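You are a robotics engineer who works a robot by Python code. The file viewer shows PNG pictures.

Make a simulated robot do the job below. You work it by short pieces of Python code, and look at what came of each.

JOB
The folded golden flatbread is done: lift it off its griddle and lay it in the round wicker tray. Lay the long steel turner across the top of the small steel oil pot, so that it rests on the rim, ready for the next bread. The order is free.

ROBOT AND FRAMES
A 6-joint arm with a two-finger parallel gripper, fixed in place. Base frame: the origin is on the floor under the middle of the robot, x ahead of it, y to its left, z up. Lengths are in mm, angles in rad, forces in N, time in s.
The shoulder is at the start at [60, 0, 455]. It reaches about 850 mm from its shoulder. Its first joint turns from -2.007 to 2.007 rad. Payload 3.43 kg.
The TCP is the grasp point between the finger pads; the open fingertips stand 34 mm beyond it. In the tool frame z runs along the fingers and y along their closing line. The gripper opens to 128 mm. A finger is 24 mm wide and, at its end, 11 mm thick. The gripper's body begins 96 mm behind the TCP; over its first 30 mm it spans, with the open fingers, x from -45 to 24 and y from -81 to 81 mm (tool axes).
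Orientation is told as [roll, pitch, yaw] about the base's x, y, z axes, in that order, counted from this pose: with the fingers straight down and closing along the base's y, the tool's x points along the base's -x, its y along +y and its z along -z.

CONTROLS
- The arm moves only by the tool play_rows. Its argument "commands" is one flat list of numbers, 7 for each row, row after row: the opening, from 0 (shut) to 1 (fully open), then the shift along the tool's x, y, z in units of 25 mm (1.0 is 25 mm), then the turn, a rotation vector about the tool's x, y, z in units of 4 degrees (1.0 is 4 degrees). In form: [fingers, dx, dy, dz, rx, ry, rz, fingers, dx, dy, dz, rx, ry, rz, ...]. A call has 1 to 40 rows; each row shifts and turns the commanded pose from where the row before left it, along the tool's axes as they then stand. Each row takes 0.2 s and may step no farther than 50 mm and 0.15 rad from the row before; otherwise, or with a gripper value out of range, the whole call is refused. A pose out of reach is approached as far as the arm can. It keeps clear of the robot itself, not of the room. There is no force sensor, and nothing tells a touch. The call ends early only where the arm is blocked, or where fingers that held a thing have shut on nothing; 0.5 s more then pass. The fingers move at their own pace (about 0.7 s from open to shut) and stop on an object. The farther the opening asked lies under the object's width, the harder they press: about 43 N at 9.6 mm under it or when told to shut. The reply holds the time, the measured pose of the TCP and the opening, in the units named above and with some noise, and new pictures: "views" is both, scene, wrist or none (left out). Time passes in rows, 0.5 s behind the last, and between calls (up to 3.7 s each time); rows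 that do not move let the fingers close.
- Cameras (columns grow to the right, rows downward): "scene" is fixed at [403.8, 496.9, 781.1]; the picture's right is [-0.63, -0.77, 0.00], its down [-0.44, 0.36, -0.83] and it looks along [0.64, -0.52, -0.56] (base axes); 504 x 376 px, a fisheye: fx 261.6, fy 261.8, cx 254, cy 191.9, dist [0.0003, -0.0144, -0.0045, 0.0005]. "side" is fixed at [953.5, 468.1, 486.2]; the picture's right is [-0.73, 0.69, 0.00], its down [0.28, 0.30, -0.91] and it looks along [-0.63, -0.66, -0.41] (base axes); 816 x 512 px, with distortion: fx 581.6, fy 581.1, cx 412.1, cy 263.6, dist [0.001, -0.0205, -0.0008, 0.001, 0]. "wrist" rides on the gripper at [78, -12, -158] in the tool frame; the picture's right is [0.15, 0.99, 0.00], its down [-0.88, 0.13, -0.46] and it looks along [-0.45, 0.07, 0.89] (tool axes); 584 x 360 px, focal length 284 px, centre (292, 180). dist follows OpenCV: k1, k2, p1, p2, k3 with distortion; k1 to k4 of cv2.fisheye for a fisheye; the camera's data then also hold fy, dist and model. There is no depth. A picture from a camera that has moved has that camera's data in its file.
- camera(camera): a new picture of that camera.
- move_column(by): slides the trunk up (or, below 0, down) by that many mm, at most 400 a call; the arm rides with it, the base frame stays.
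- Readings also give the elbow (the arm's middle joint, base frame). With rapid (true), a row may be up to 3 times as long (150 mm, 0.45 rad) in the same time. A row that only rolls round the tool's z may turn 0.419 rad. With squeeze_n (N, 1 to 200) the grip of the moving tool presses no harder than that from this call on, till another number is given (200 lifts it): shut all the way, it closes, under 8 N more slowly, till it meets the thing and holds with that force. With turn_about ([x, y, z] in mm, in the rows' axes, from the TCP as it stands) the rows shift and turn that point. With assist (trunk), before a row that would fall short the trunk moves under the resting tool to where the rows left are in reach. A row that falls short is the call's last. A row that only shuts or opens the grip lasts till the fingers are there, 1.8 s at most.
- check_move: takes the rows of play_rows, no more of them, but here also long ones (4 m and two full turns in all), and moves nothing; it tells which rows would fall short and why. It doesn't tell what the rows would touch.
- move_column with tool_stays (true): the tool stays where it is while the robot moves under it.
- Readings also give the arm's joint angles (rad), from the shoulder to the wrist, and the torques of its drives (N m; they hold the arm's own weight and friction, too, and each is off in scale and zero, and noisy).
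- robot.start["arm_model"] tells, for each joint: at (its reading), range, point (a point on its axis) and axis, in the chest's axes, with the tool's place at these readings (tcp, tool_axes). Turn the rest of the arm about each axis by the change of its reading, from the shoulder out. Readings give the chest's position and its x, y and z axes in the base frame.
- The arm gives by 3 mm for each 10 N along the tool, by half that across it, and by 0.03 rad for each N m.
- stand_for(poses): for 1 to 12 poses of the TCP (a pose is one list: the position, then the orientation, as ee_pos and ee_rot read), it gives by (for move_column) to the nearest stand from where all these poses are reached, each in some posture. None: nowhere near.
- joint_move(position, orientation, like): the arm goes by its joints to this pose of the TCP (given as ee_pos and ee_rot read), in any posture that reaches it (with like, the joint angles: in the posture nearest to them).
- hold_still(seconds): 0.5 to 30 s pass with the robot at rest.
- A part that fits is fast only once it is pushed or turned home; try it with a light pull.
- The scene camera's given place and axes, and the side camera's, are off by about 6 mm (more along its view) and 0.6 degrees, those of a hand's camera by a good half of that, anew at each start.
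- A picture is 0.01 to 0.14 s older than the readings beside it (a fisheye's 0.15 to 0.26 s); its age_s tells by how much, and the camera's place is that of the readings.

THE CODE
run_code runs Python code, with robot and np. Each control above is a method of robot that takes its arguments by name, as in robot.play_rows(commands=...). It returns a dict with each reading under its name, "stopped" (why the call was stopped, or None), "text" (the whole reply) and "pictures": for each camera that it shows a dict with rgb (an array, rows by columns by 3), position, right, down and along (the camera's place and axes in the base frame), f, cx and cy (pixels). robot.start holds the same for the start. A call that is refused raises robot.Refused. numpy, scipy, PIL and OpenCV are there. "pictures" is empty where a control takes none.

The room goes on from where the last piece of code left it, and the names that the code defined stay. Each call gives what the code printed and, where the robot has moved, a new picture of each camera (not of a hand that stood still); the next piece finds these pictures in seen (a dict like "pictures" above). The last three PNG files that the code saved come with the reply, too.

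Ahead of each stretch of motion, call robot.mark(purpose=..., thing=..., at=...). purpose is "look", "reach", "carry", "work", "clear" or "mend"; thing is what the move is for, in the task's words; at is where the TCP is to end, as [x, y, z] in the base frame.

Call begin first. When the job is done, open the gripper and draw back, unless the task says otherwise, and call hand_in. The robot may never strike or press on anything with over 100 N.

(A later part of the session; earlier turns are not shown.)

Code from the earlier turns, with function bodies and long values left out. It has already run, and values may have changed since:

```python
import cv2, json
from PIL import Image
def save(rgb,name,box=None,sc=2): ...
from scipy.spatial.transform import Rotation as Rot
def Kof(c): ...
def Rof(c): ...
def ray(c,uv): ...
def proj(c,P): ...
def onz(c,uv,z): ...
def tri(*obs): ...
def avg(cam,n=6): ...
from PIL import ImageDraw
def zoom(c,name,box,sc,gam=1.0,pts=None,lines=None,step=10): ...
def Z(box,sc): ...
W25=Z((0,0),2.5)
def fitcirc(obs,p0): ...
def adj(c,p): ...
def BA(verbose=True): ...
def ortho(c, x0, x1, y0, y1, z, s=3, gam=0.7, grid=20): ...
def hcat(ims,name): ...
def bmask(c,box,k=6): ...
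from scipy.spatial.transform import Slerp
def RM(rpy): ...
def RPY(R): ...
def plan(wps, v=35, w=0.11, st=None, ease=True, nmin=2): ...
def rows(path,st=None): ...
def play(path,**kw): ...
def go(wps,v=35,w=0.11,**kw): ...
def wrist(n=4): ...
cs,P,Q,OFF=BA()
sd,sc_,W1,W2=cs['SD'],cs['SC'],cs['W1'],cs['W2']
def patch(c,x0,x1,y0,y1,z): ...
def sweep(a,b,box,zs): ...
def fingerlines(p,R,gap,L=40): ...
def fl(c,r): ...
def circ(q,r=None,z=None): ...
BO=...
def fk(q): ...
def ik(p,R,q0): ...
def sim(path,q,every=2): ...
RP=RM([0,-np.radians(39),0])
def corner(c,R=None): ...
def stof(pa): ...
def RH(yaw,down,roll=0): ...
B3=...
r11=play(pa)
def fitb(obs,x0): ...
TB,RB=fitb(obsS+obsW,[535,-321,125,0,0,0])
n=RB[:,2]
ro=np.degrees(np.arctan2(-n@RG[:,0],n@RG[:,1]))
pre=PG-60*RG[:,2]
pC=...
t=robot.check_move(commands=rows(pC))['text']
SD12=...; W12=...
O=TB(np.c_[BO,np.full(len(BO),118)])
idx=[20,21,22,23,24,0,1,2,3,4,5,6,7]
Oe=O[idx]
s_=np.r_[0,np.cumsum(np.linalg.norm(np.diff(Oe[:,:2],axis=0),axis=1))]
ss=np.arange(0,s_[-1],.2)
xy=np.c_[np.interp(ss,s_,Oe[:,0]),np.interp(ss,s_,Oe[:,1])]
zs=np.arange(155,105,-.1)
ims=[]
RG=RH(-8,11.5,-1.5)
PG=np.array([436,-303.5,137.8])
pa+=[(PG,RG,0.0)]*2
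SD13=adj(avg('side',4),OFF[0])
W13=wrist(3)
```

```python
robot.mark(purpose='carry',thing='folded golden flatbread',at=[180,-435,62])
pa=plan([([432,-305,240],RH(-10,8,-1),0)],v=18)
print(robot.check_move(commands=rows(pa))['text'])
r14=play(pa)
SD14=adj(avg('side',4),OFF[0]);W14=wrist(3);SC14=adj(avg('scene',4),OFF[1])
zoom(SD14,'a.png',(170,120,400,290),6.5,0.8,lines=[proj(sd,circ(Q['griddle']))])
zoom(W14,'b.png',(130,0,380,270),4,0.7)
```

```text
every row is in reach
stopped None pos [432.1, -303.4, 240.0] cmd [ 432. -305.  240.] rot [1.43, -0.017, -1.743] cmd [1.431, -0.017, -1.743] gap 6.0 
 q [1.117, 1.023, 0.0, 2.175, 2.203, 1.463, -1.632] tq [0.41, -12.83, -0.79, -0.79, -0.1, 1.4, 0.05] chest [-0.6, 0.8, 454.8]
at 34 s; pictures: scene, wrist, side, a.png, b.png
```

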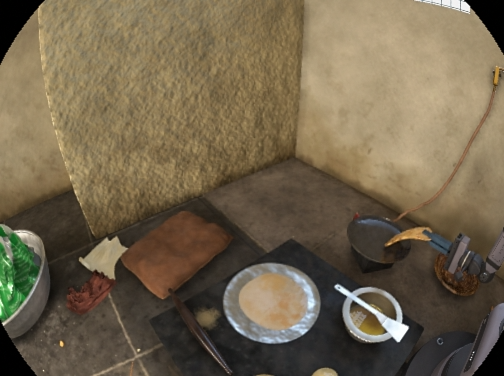

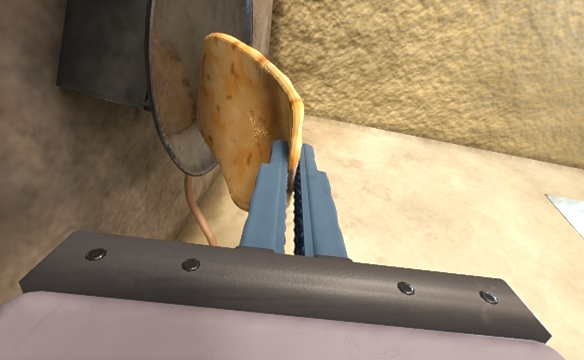

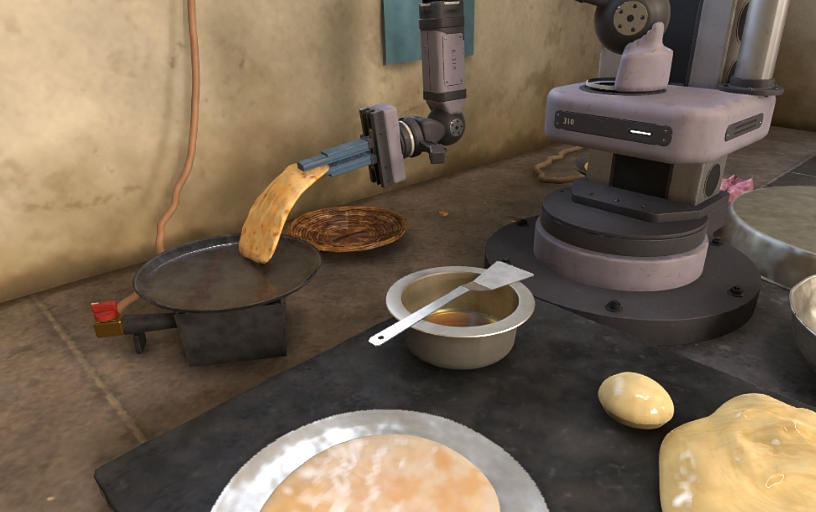

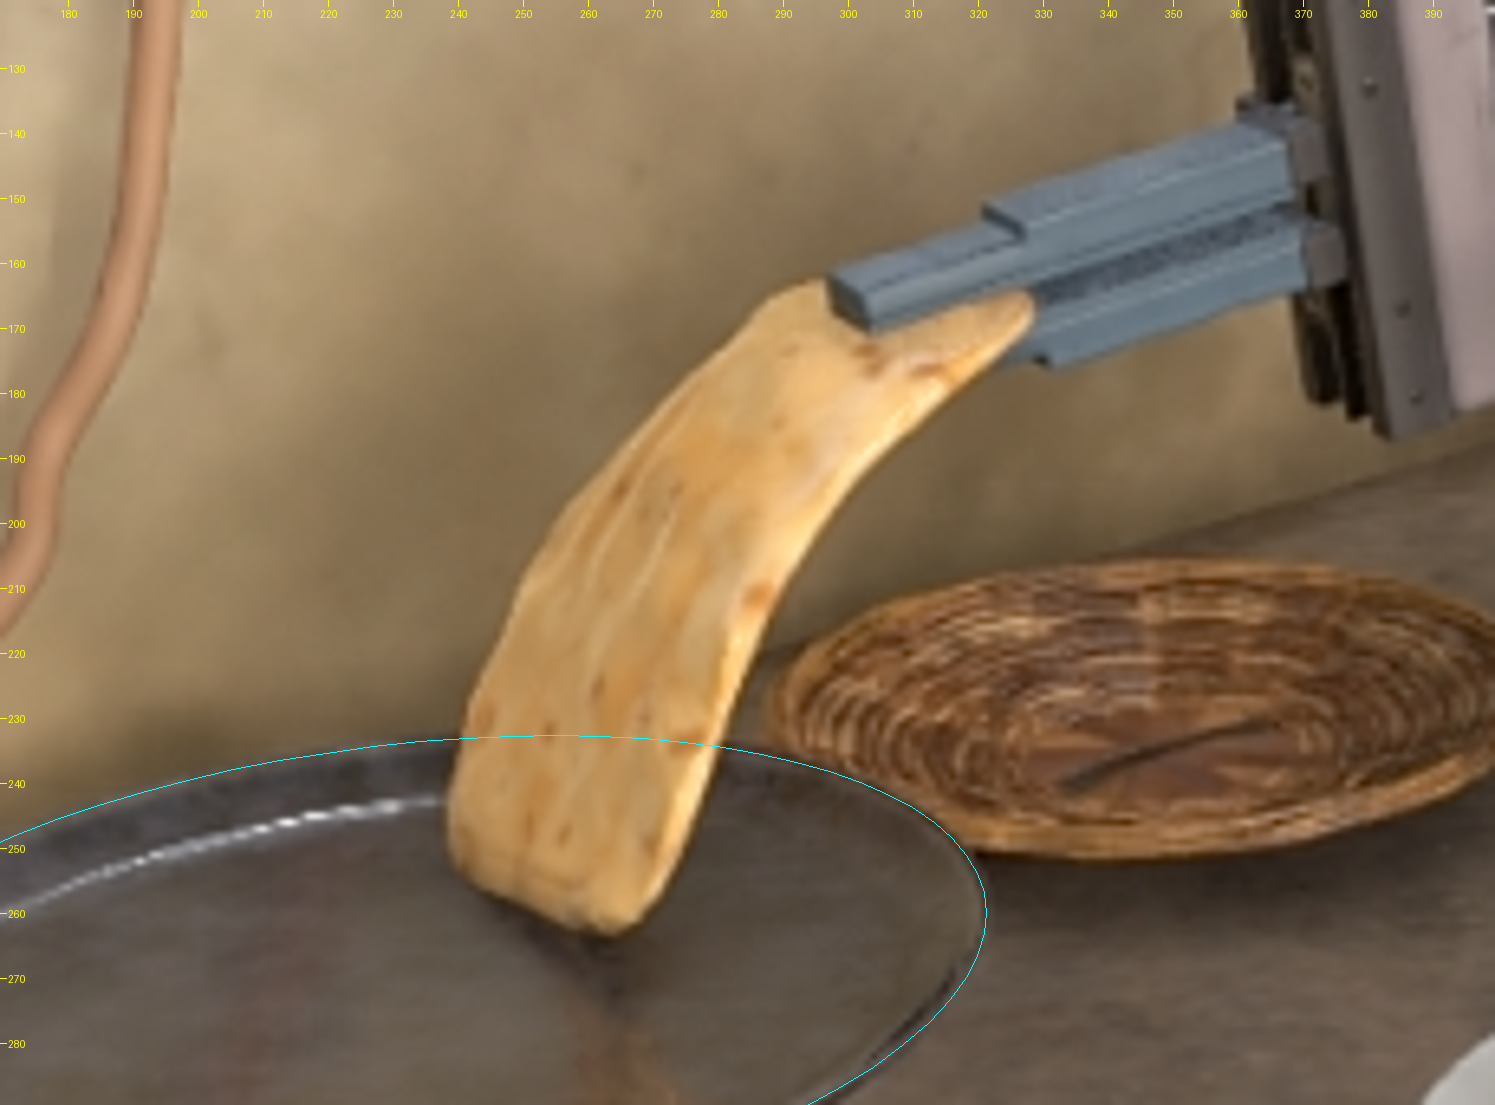

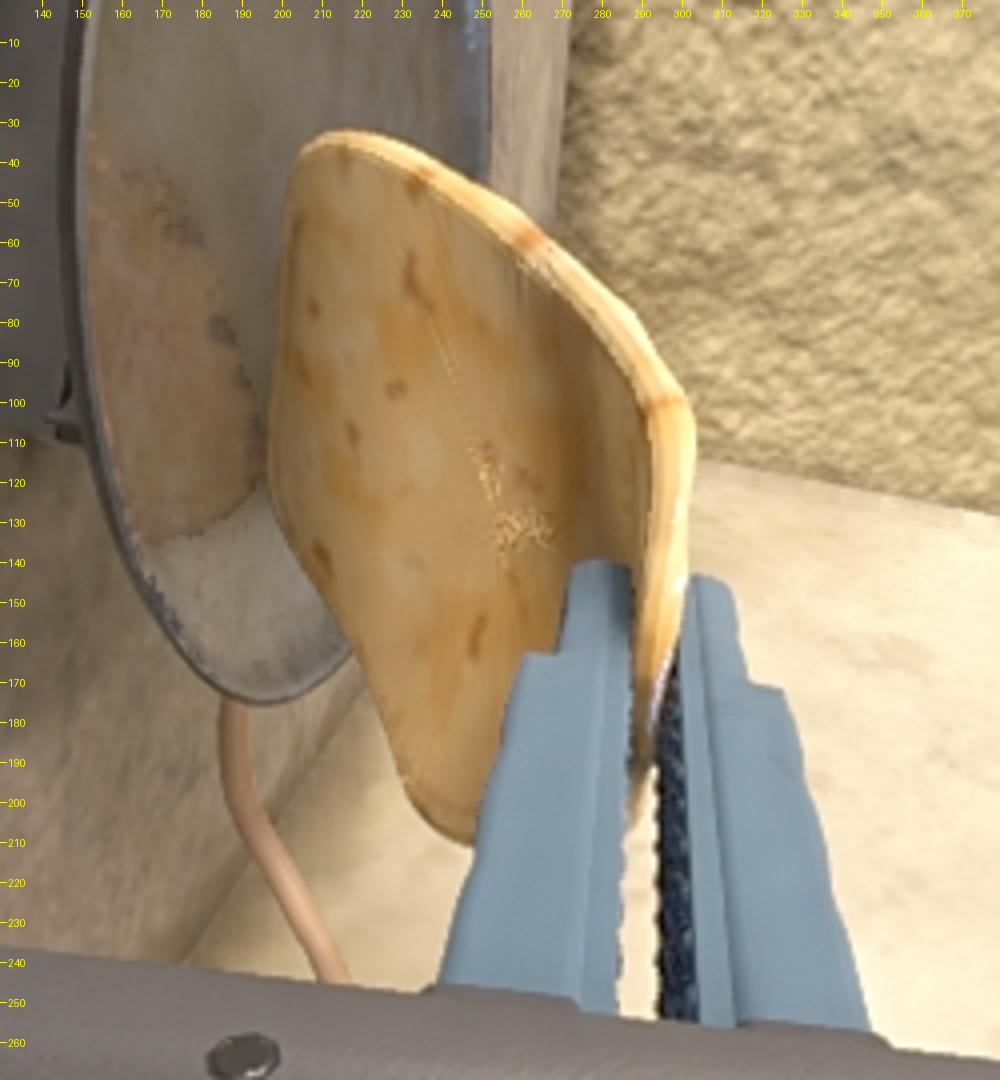

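```python
K=Z((170,120),6.5);L=Z((130,0),4)
for k,a,b in (('s5',K(757,596),L(530,240)),('s6',K(690,738),L(422,177)),('s4',K(945,374),L(668,403))):
    print(k,*tri((sd,a),(W14,b)))
TC=Q['tray'][:2];YA=-50;u=np.array([np.cos(np.radians(YA)),np.sin(np.radians(YA))]);lv=np.array([-u[1],u[0]])
def TP(s,z,l=0): return np.r_[TC+s*u+l*lv,z]
pa=plan([([424,-311,275],RH(-12,8,-1),0),([335,-395,272],RH(-30,8,-.5),0),(TP(-20,185),RH(YA,8),0)],v=24,w=.07)
pl=plan([(TP(-22,148),RH(YA,9),0),(TP(-92,53),RH(YA,25),0),(TP(-150,72),RH(YA,25),0),(TP(-160,170),RH(YA,35),0)],st=stof(pa))
sim(pa+pl,np.array(r14['joint angles']),3)
t=robot.check_move(commands=rows(pa+pl))['text'];print(t)
if t.startswith('every row'):
    r15=play(pa)
    SD15=adj(avg('side',4),OFF[0]);W15=wrist(3);SC15=adj(avg('scene',4),OFF[1])
    zoom(SD15,'a.png',(270,120,450,270),7.5,0.8,lines=[proj(sd,circ(Q['tray']))])
    zoom(W15,'b.png',(60,0,380,280),4,0.7,lines=[proj(W15,circ(Q['tray']))])
```

```text
s5 [ 526.6 -262.5  194.8] [0.5, 0.5]
s6 [ 548.6 -260.1  165.6] [1.5, 1.5]
s4 [ 467.4 -267.7  233.5] [0.8, 0.8]
0 [ 430.7 -305.8  251.6] [1.12, 0.98, 0.0, 2.2, 2.21, 1.45, -1.62] dq 0.04 e 0.0 wrist [ 186.3 -260.5  286.5] r 320.0 elb [ 175.8 -238.9  590.6]
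3 [ 404.6 -328.6  274.7] [1.17, 0.89, -0.0, 2.29, 2.28, 1.46, -1.61] dq 0.03 e 0.0 wrist [ 167.4 -254.3  309.5] r 304.0 elb [ 158.2 -232.5  613.6]
6 [ 348.  -383.   272.7] [1.32, 0.9, 0.0, 2.28, 2.3, 1.46, -1.61] dq 0.05 e 0.0 wrist [ 127.4 -268.4  307.6] r 297.0 elb [ 121.7 -246.   611.7]
9 [ 300.3 -425.9  260.5] [1.43, 0.95, 0.0, 2.24, 2.34, 1.46, -1.61] dq 0.03 e 0.0 wrist [  99.2 -279.7  295.4] r 297.0 elb [  96.1 -258.3  599.6]
12 [ 255.6 -464.4  222.7] [1.51, 1.09, -0.0, 2.13, 2.41, 1.48, -1.62] dq 0.05 e 0.0 wrist [  77.  -291.4  257.5] r 301.0 elb [  76.2 -277.8  562.2]
15 [ 224.3 -490.   185. ] [1.55, 1.22, -0.0, 2.01, 2.47, 1.5, -1.62] dq 0.02 e 0.0 wrist [  64.5 -299.5  219.9] r 306.0 elb [  64.3 -289.9  524.8]
18 [ 215.5 -479.5  110.5] [1.57, 1.38, 0.0, 1.89, 2.46, 1.43, -1.66] dq 0.06 e 0.0 wrist [  59.  -292.9  171. ] r 299.0 elb [  58.9 -297.5  476. ]
21 [ 165.6 -420.    55.5] [1.73, 1.43, 0.0, 1.99, 2.36, 1.32, -1.79] dq 0.08 e 0.0 wrist [  19.4 -245.8  161.6] r 247.0 elb [  11.5 -294.3  462.6]
24 [ 135.4 -384.   118.9] [1.85, 1.14, -0.0, 2.3, 2.28, 1.21, -1.83] dq 0.16 e 0.0 wrist [  -3.  -219.1  247.8] r 219.0 elb [ -18.2 -272.6  547.7]
26 [ 134.3 -382.7  170. ] [1.82, 0.87, -0.0, 2.44, 2.28, 1.07, -1.73] dq 0.1 e 0.0 wrist [   2.1 -225.2  313.9] r 225.0 elb [  -2.1 -241.8  618.5]
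every row is in reach
stopped None pos [224.8, -488.3, 185.3] cmd [ 224.3 -490.   185. ] rot [1.432, 0.0, -2.444] cmd [1.431, 0.0, -2.443] gap 5.7 
 q [1.555, 1.218, 0.0, 2.012, 2.464, 1.501, -1.628] tq [0.75, -14.14, -0.64, -0.41, -0.06, 1.32, 0.07] chest [-0.6, 0.8, 454.8]
at 38 s; pictures: scene, wrist, side, a.png, b.png
```

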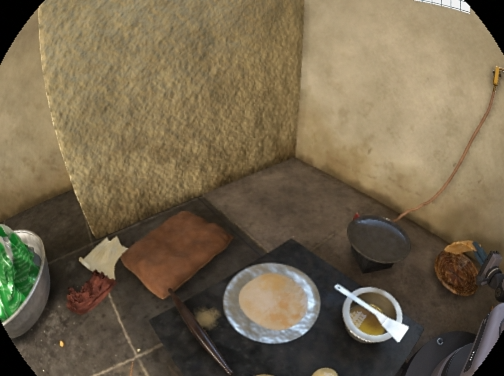

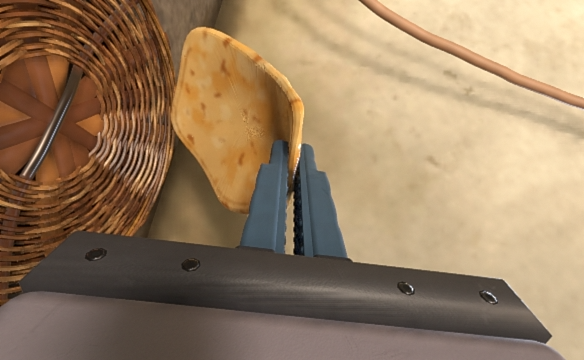

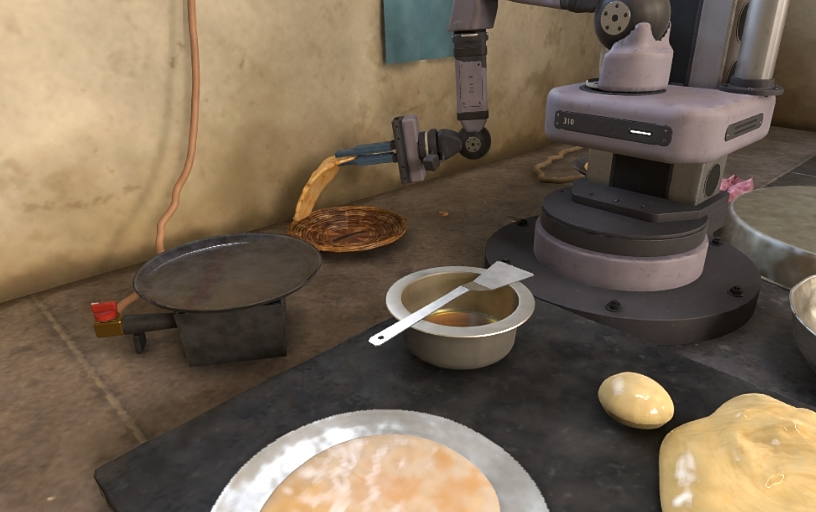

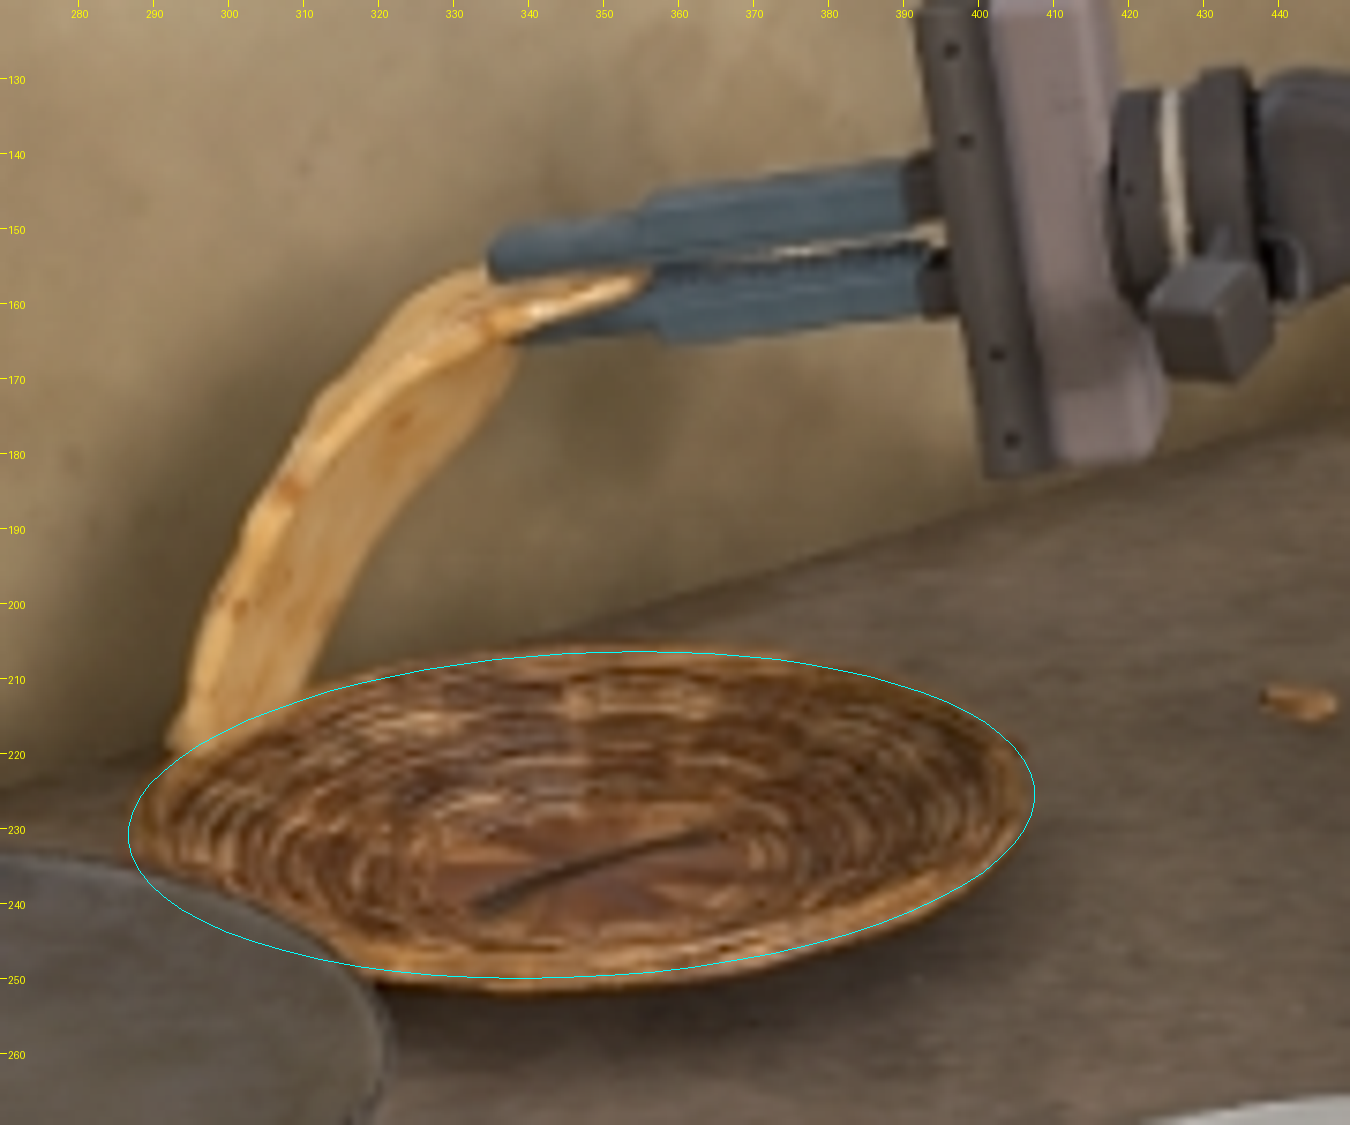

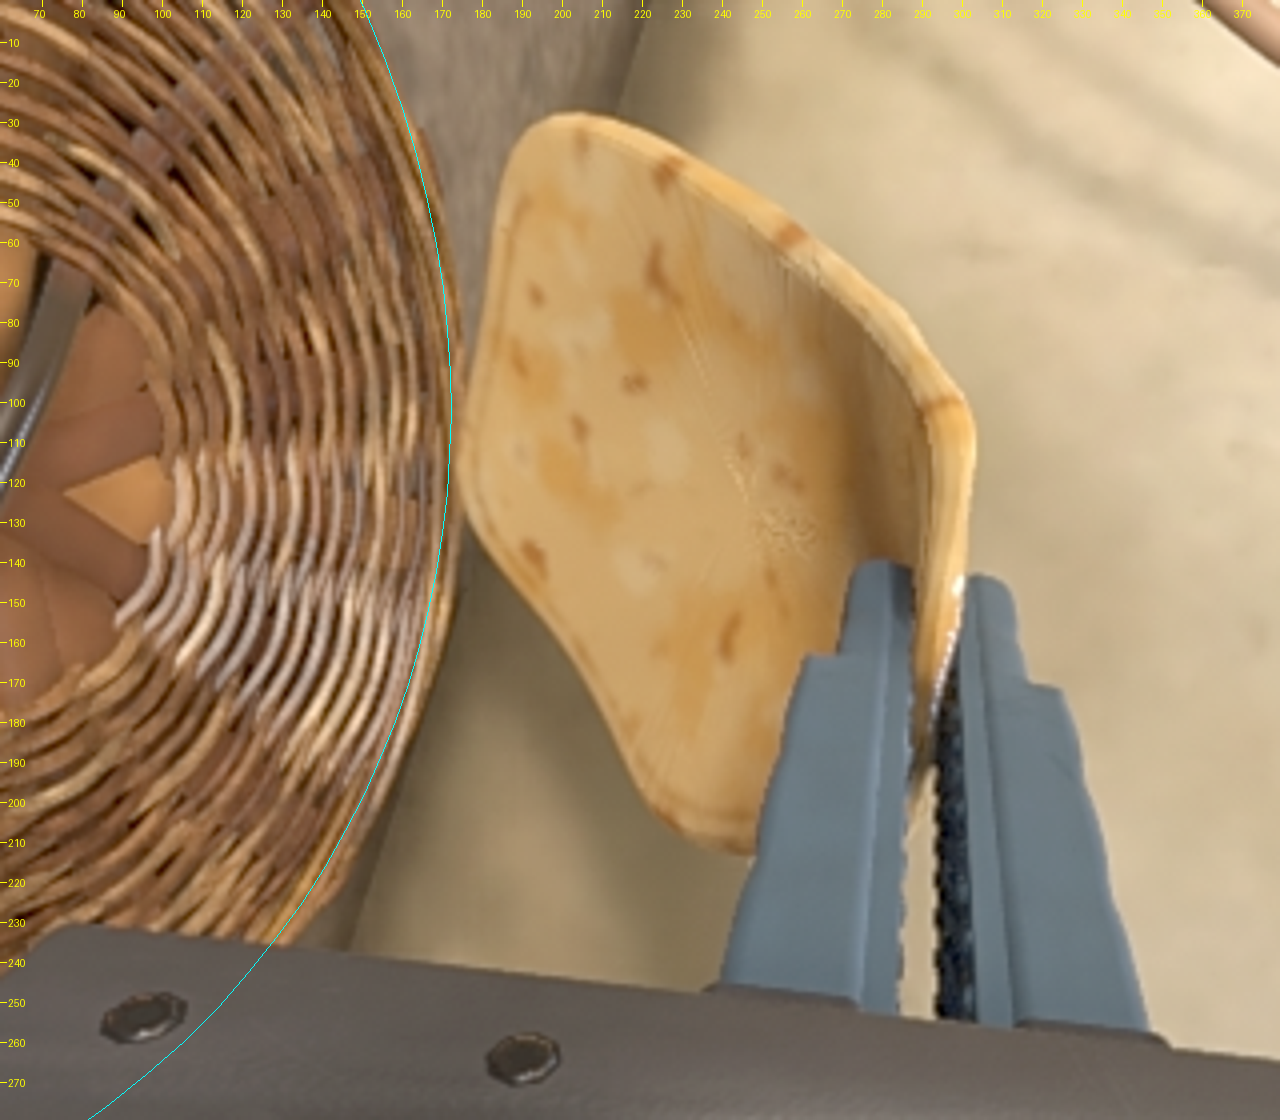

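```python
K=Z((270,120),7.5);L=Z((60,0),4)
def SL(p): return np.array([(p[:2]-TC)@u,(p[:2]-TC)@lv,p[2]])
for k,a,b in (('s4',K(490,325),L(940,404)),('s5',K(290,489),L(790,236)),('s6',K(222,600),L(668,170)),('u1',K(400,420),L(730,638)),('u2',K(240,608),L(655,270)),('cornerL',K(175,750),L(520,140))):
    p,e=tri((sd,a),(W15,b));print(k,SL(p),e)
print('tray centre', SL(tri((W15,L(-8,500)),(cs['W0'],W25(637,229)))[0]))
zoom(SD15,'a.png',(280,180,330,240),18,0.8)
zoom(SC15,'b.png',(425,228,500,300),14,0.8)
zoom(W15,'c.png',(0,0,320,330),3.5,0.8)
```

```text
s4 [  8.7  40.3 177.8] [0.8, 0.8]
s5 [ 63.1  57.  136.5] [0.1, 0.1]
s6 [ 82.6  63.8 105.3] [1.2, 1.2]
u1 [ 55.5 -29.4 131.9] [0.8, 0.8]
u2 [85.2 43.4 99.1] [1.9, 1.9]
cornerL [100.6  64.   62.2] [0.1, 0.1]
tray centre [-4.2 -2.7 13.4]
at 38 s; pictures: a.png, b.png, c.png
```

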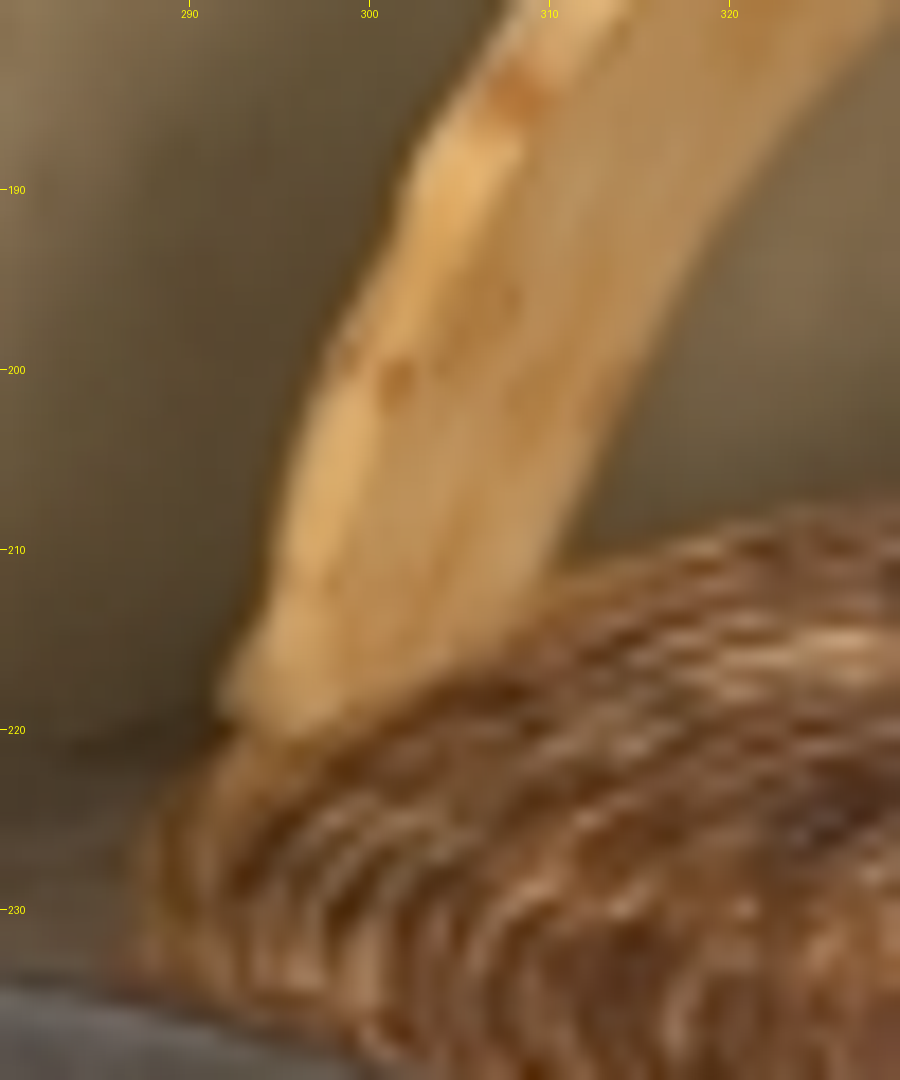

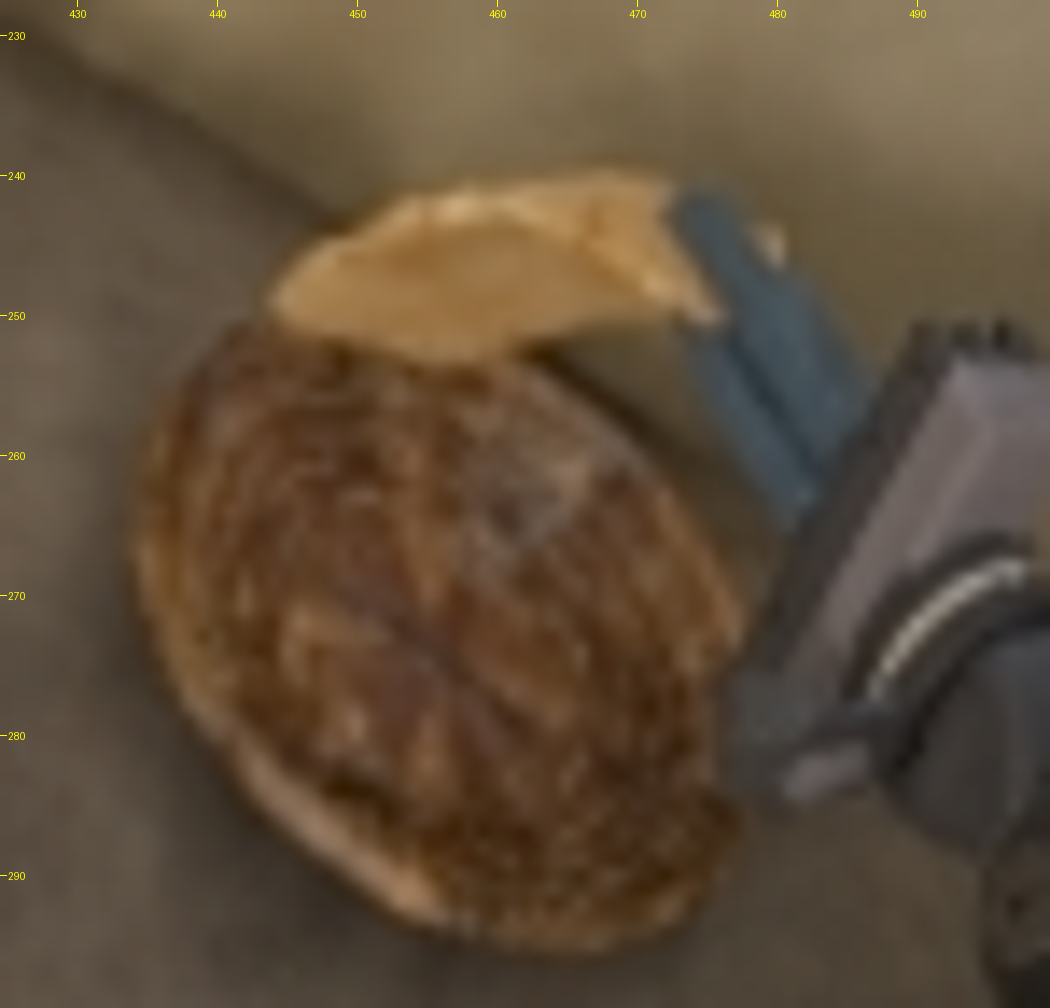

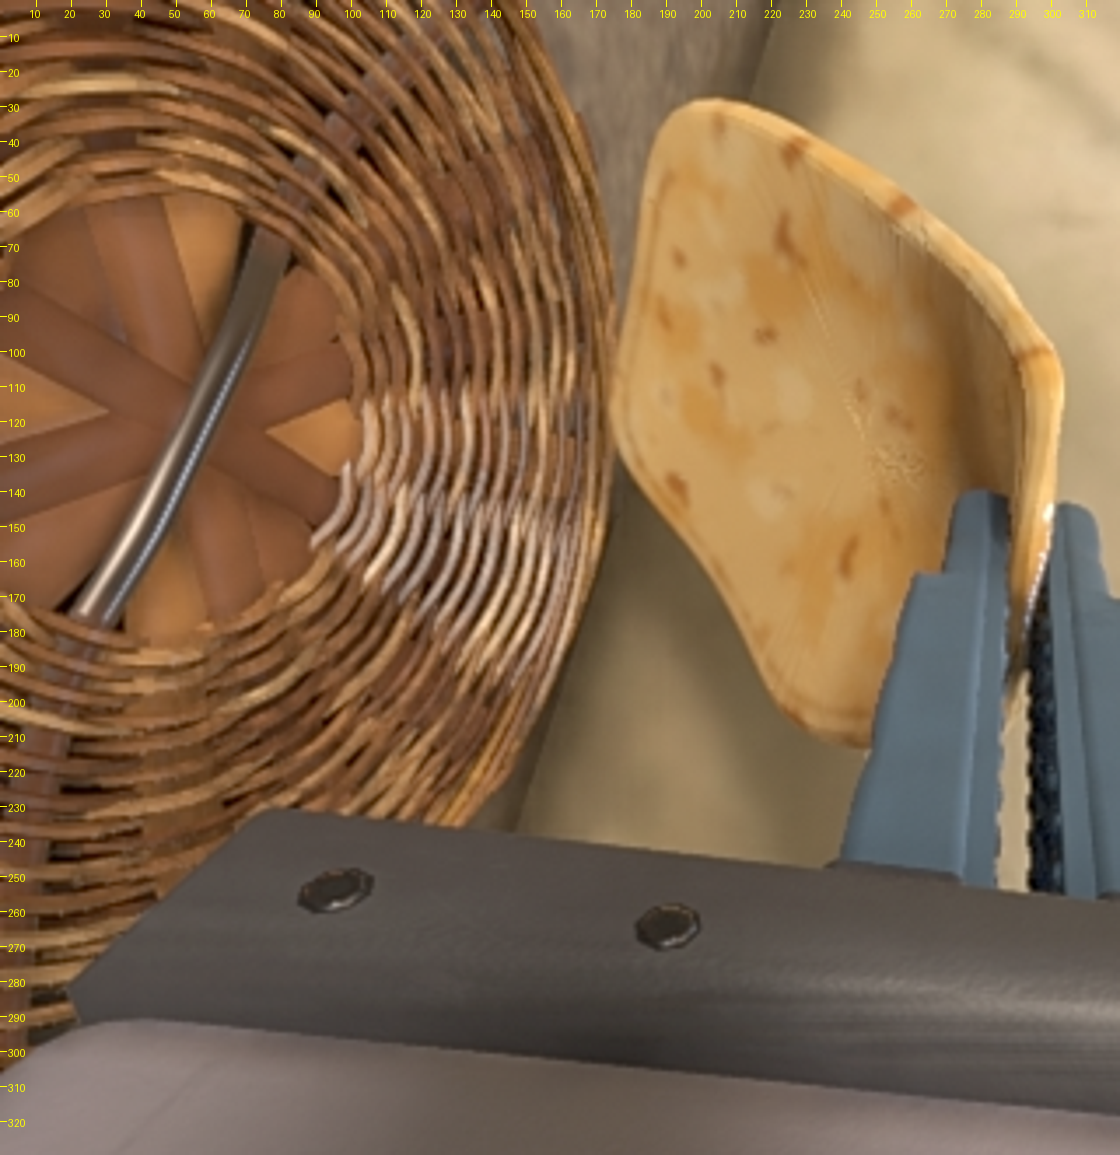

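```python
robot.mark(purpose='carry',thing='folded golden flatbread',at=[float(a) for a in TP(-93,56,-9)])
wp=[(-22,156,9),(-50,136,15),(-69,115,21),(-82,90,25),(-89,70,26),(-93,57,26)]
pa=plan([(TP(s,z,-9),RH(YA,d),0) for s,z,d in wp],v=13,w=.05)
t=robot.check_move(commands=rows(pa))['text'];print(t)
if t.startswith('every row'):
    r16=play(pa)
    SD16=adj(avg('side',4),OFF[0]);W16=wrist(3);SC16=adj(avg('scene',4),OFF[1])
    zoom(SD16,'a.png',(275,160,475,275),7.5,0.8,lines=[proj(sd,circ(Q['tray']))])
    zoom(W16,'b.png',(150,0,400,280),4,0.7,lines=[proj(W16,circ(Q['tray']))])
    zoom(SC16,'c.png',(425,235,504,310),12,0.8)
```

```text
every row is in reach
stopped None pos [170.9, -439.9, 56.0] cmd [ 170.5 -439.8   57. ] rot [1.116, -0.002, -2.442] cmd [1.117, 0.0, -2.443] gap 5.7 
 q [1.698, 1.401, 0.0, 1.953, 2.377, 1.265, -1.737] tq [0.7, -12.58, -0.59, 0.37, 0.01, 1.06, 0.01] chest [-0.6, 0.8, 454.8]
at 41 s; pictures: scene, wrist, side, a.png, b.png, c.png
```

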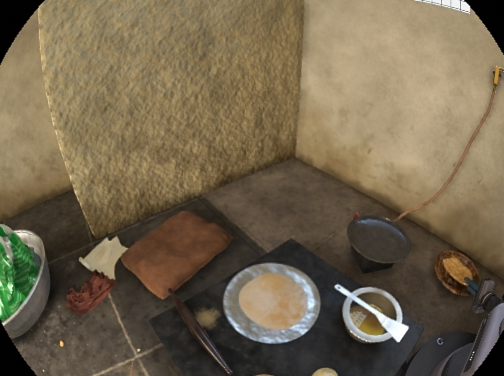

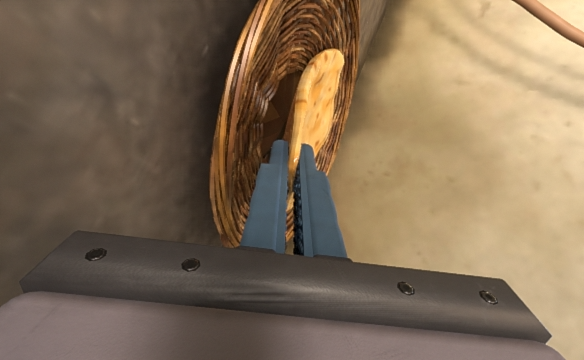

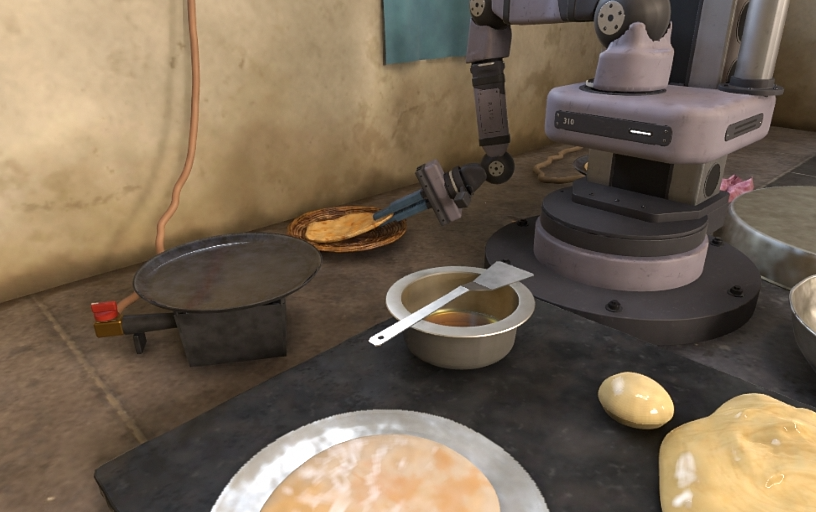

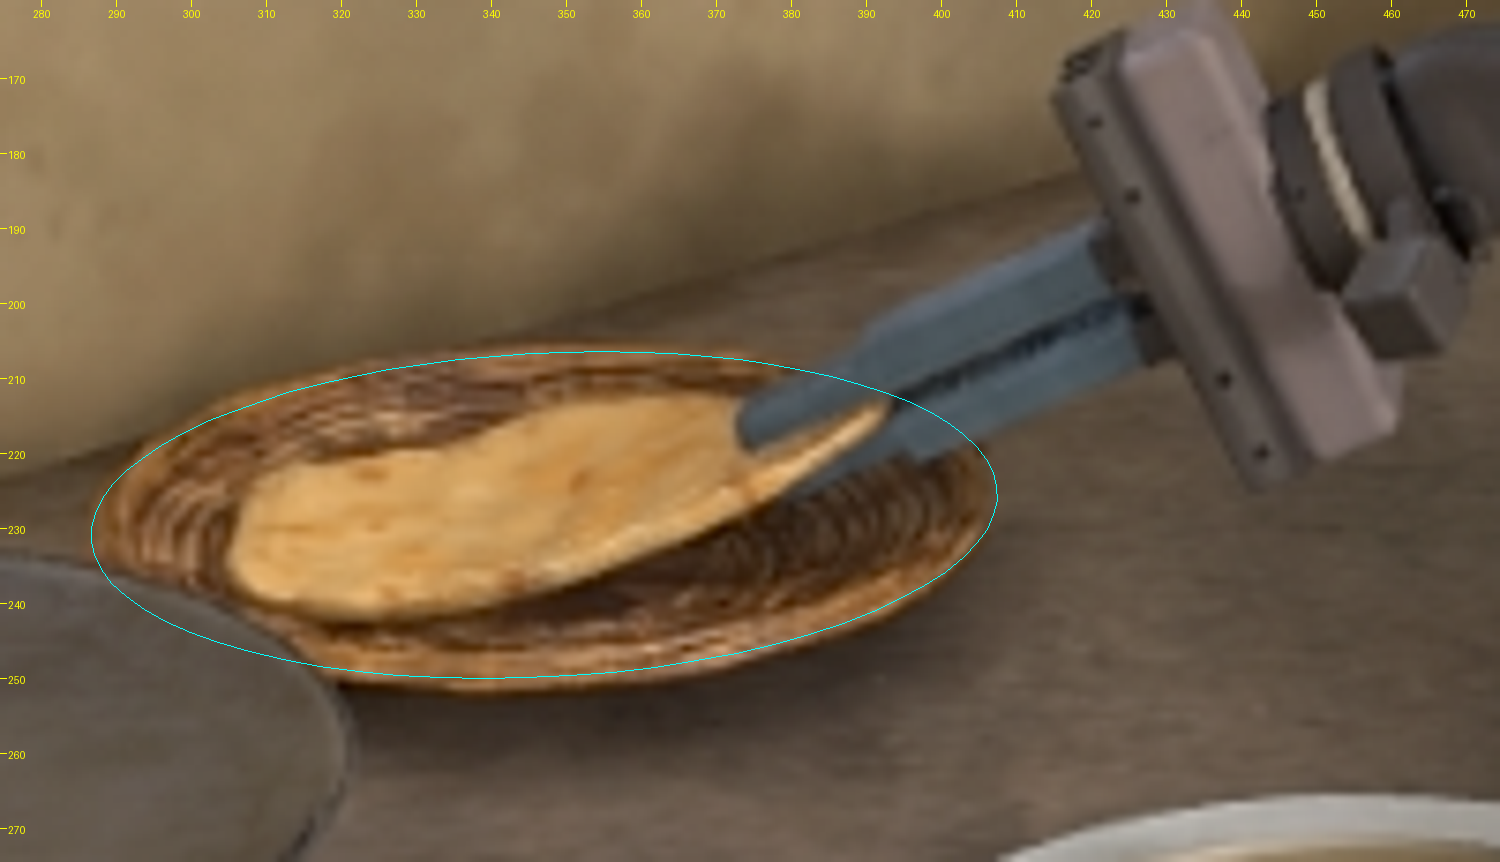

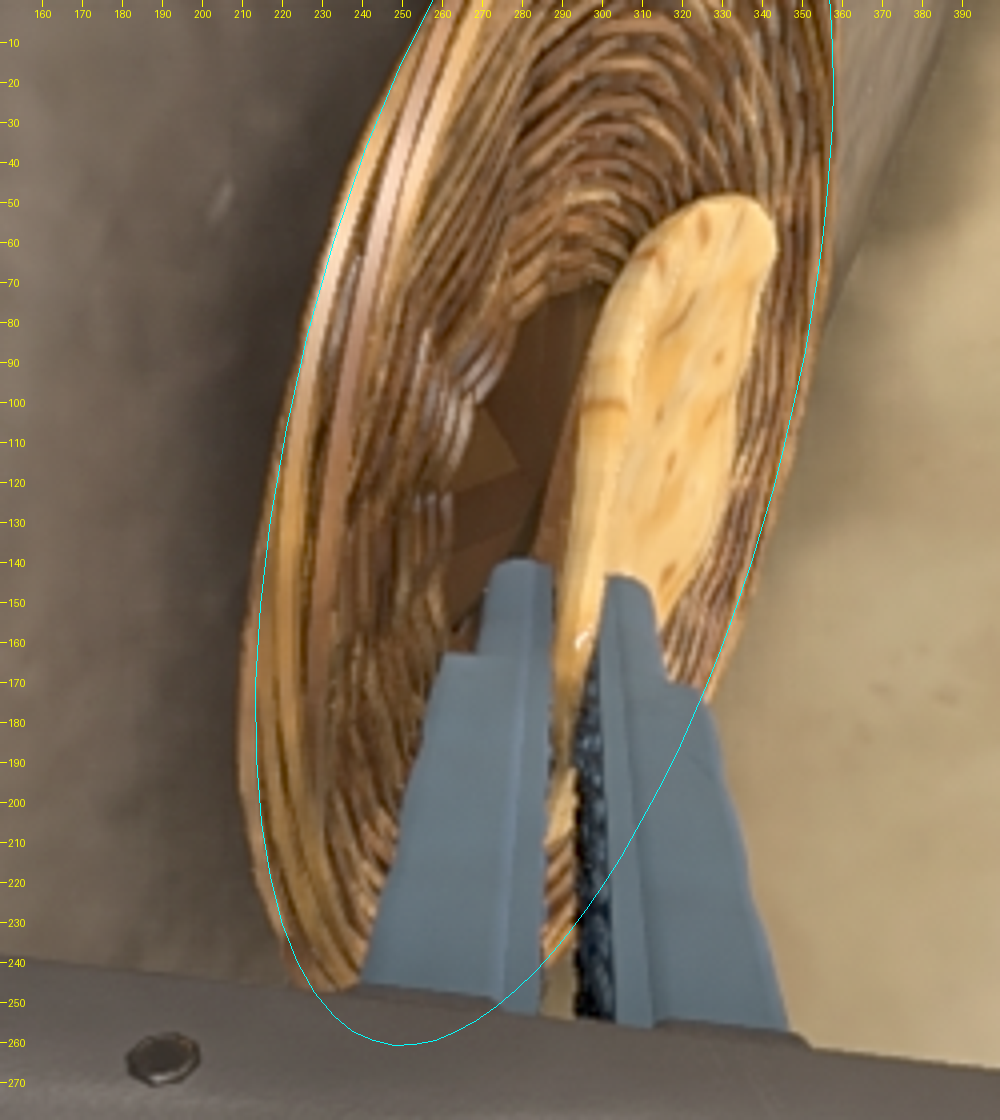

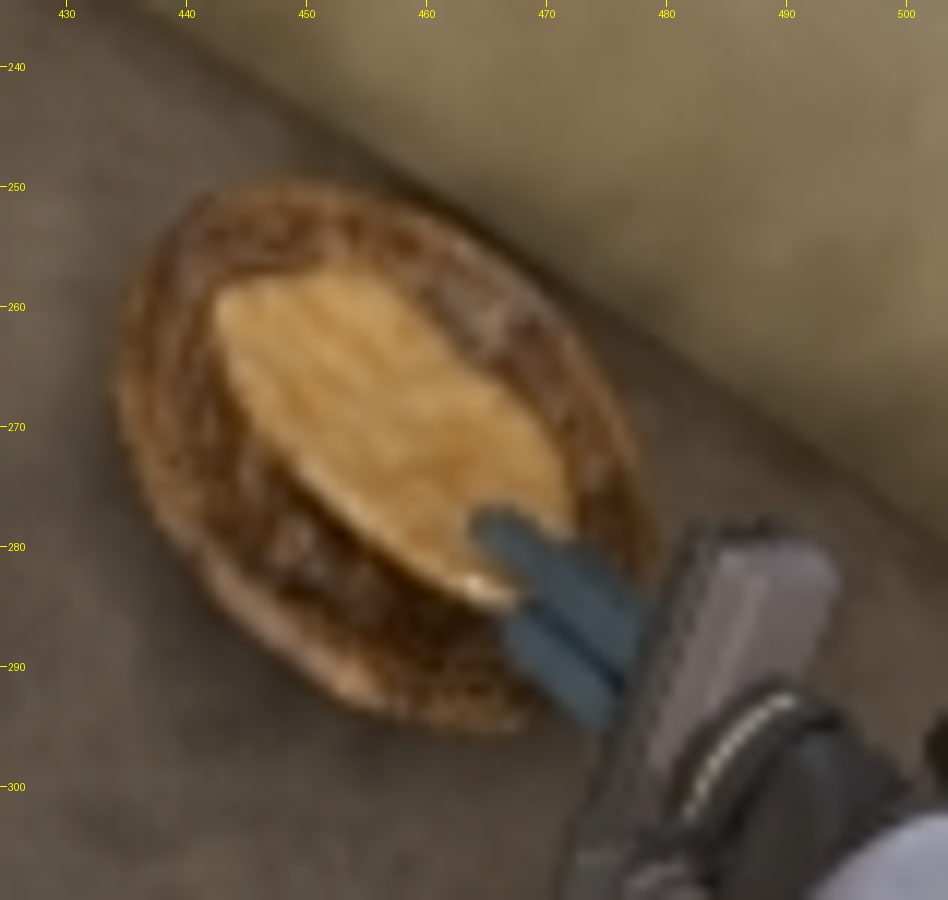

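```python
RL=RH(YA,26)
robot.mark(purpose='clear',thing='folded golden flatbread',at=[float(a) for a in TP(-152,78,-9)])
pa=[(TP(-93,57,-9),RL,.16)]
pa+=plan([(TP(-152,78,-9),RL,.16)],v=12,st=stof(pa))
t=robot.check_move(commands=rows(pa))['text'];print(t)
if t.startswith('every row'):
    r17=play(pa)
    SD17=adj(avg('side',4),OFF[0]);W17=wrist(3);SC17=adj(avg('scene',4),OFF[1])
    zoom(SD17,'a.png',(275,160,475,275),7.5,0.8,lines=[proj(sd,circ(Q['tray']))])
    zoom(W17,'b.png',(150,0,400,280),4,0.7)
    zoom(SC17,'c.png',(425,235,504,310),12,0.8)
```

```text
every row is in reach
stopped None pos [132.7, -393.2, 77.9] cmd [ 132.6 -394.6   78. ] rot [1.116, -0.004, -2.442] cmd [1.117, 0.0, -2.443] gap 20.5 
 q [1.885, 1.347, 0.0, 2.122, 2.232, 1.304, -1.861] tq [0.75, -12.03, -0.6, 1.59, -0.37, 1.03, 0.07] chest [-0.6, 0.8, 454.8]
at 43 s; pictures: scene, wrist, side, a.png, b.png, c.png
```

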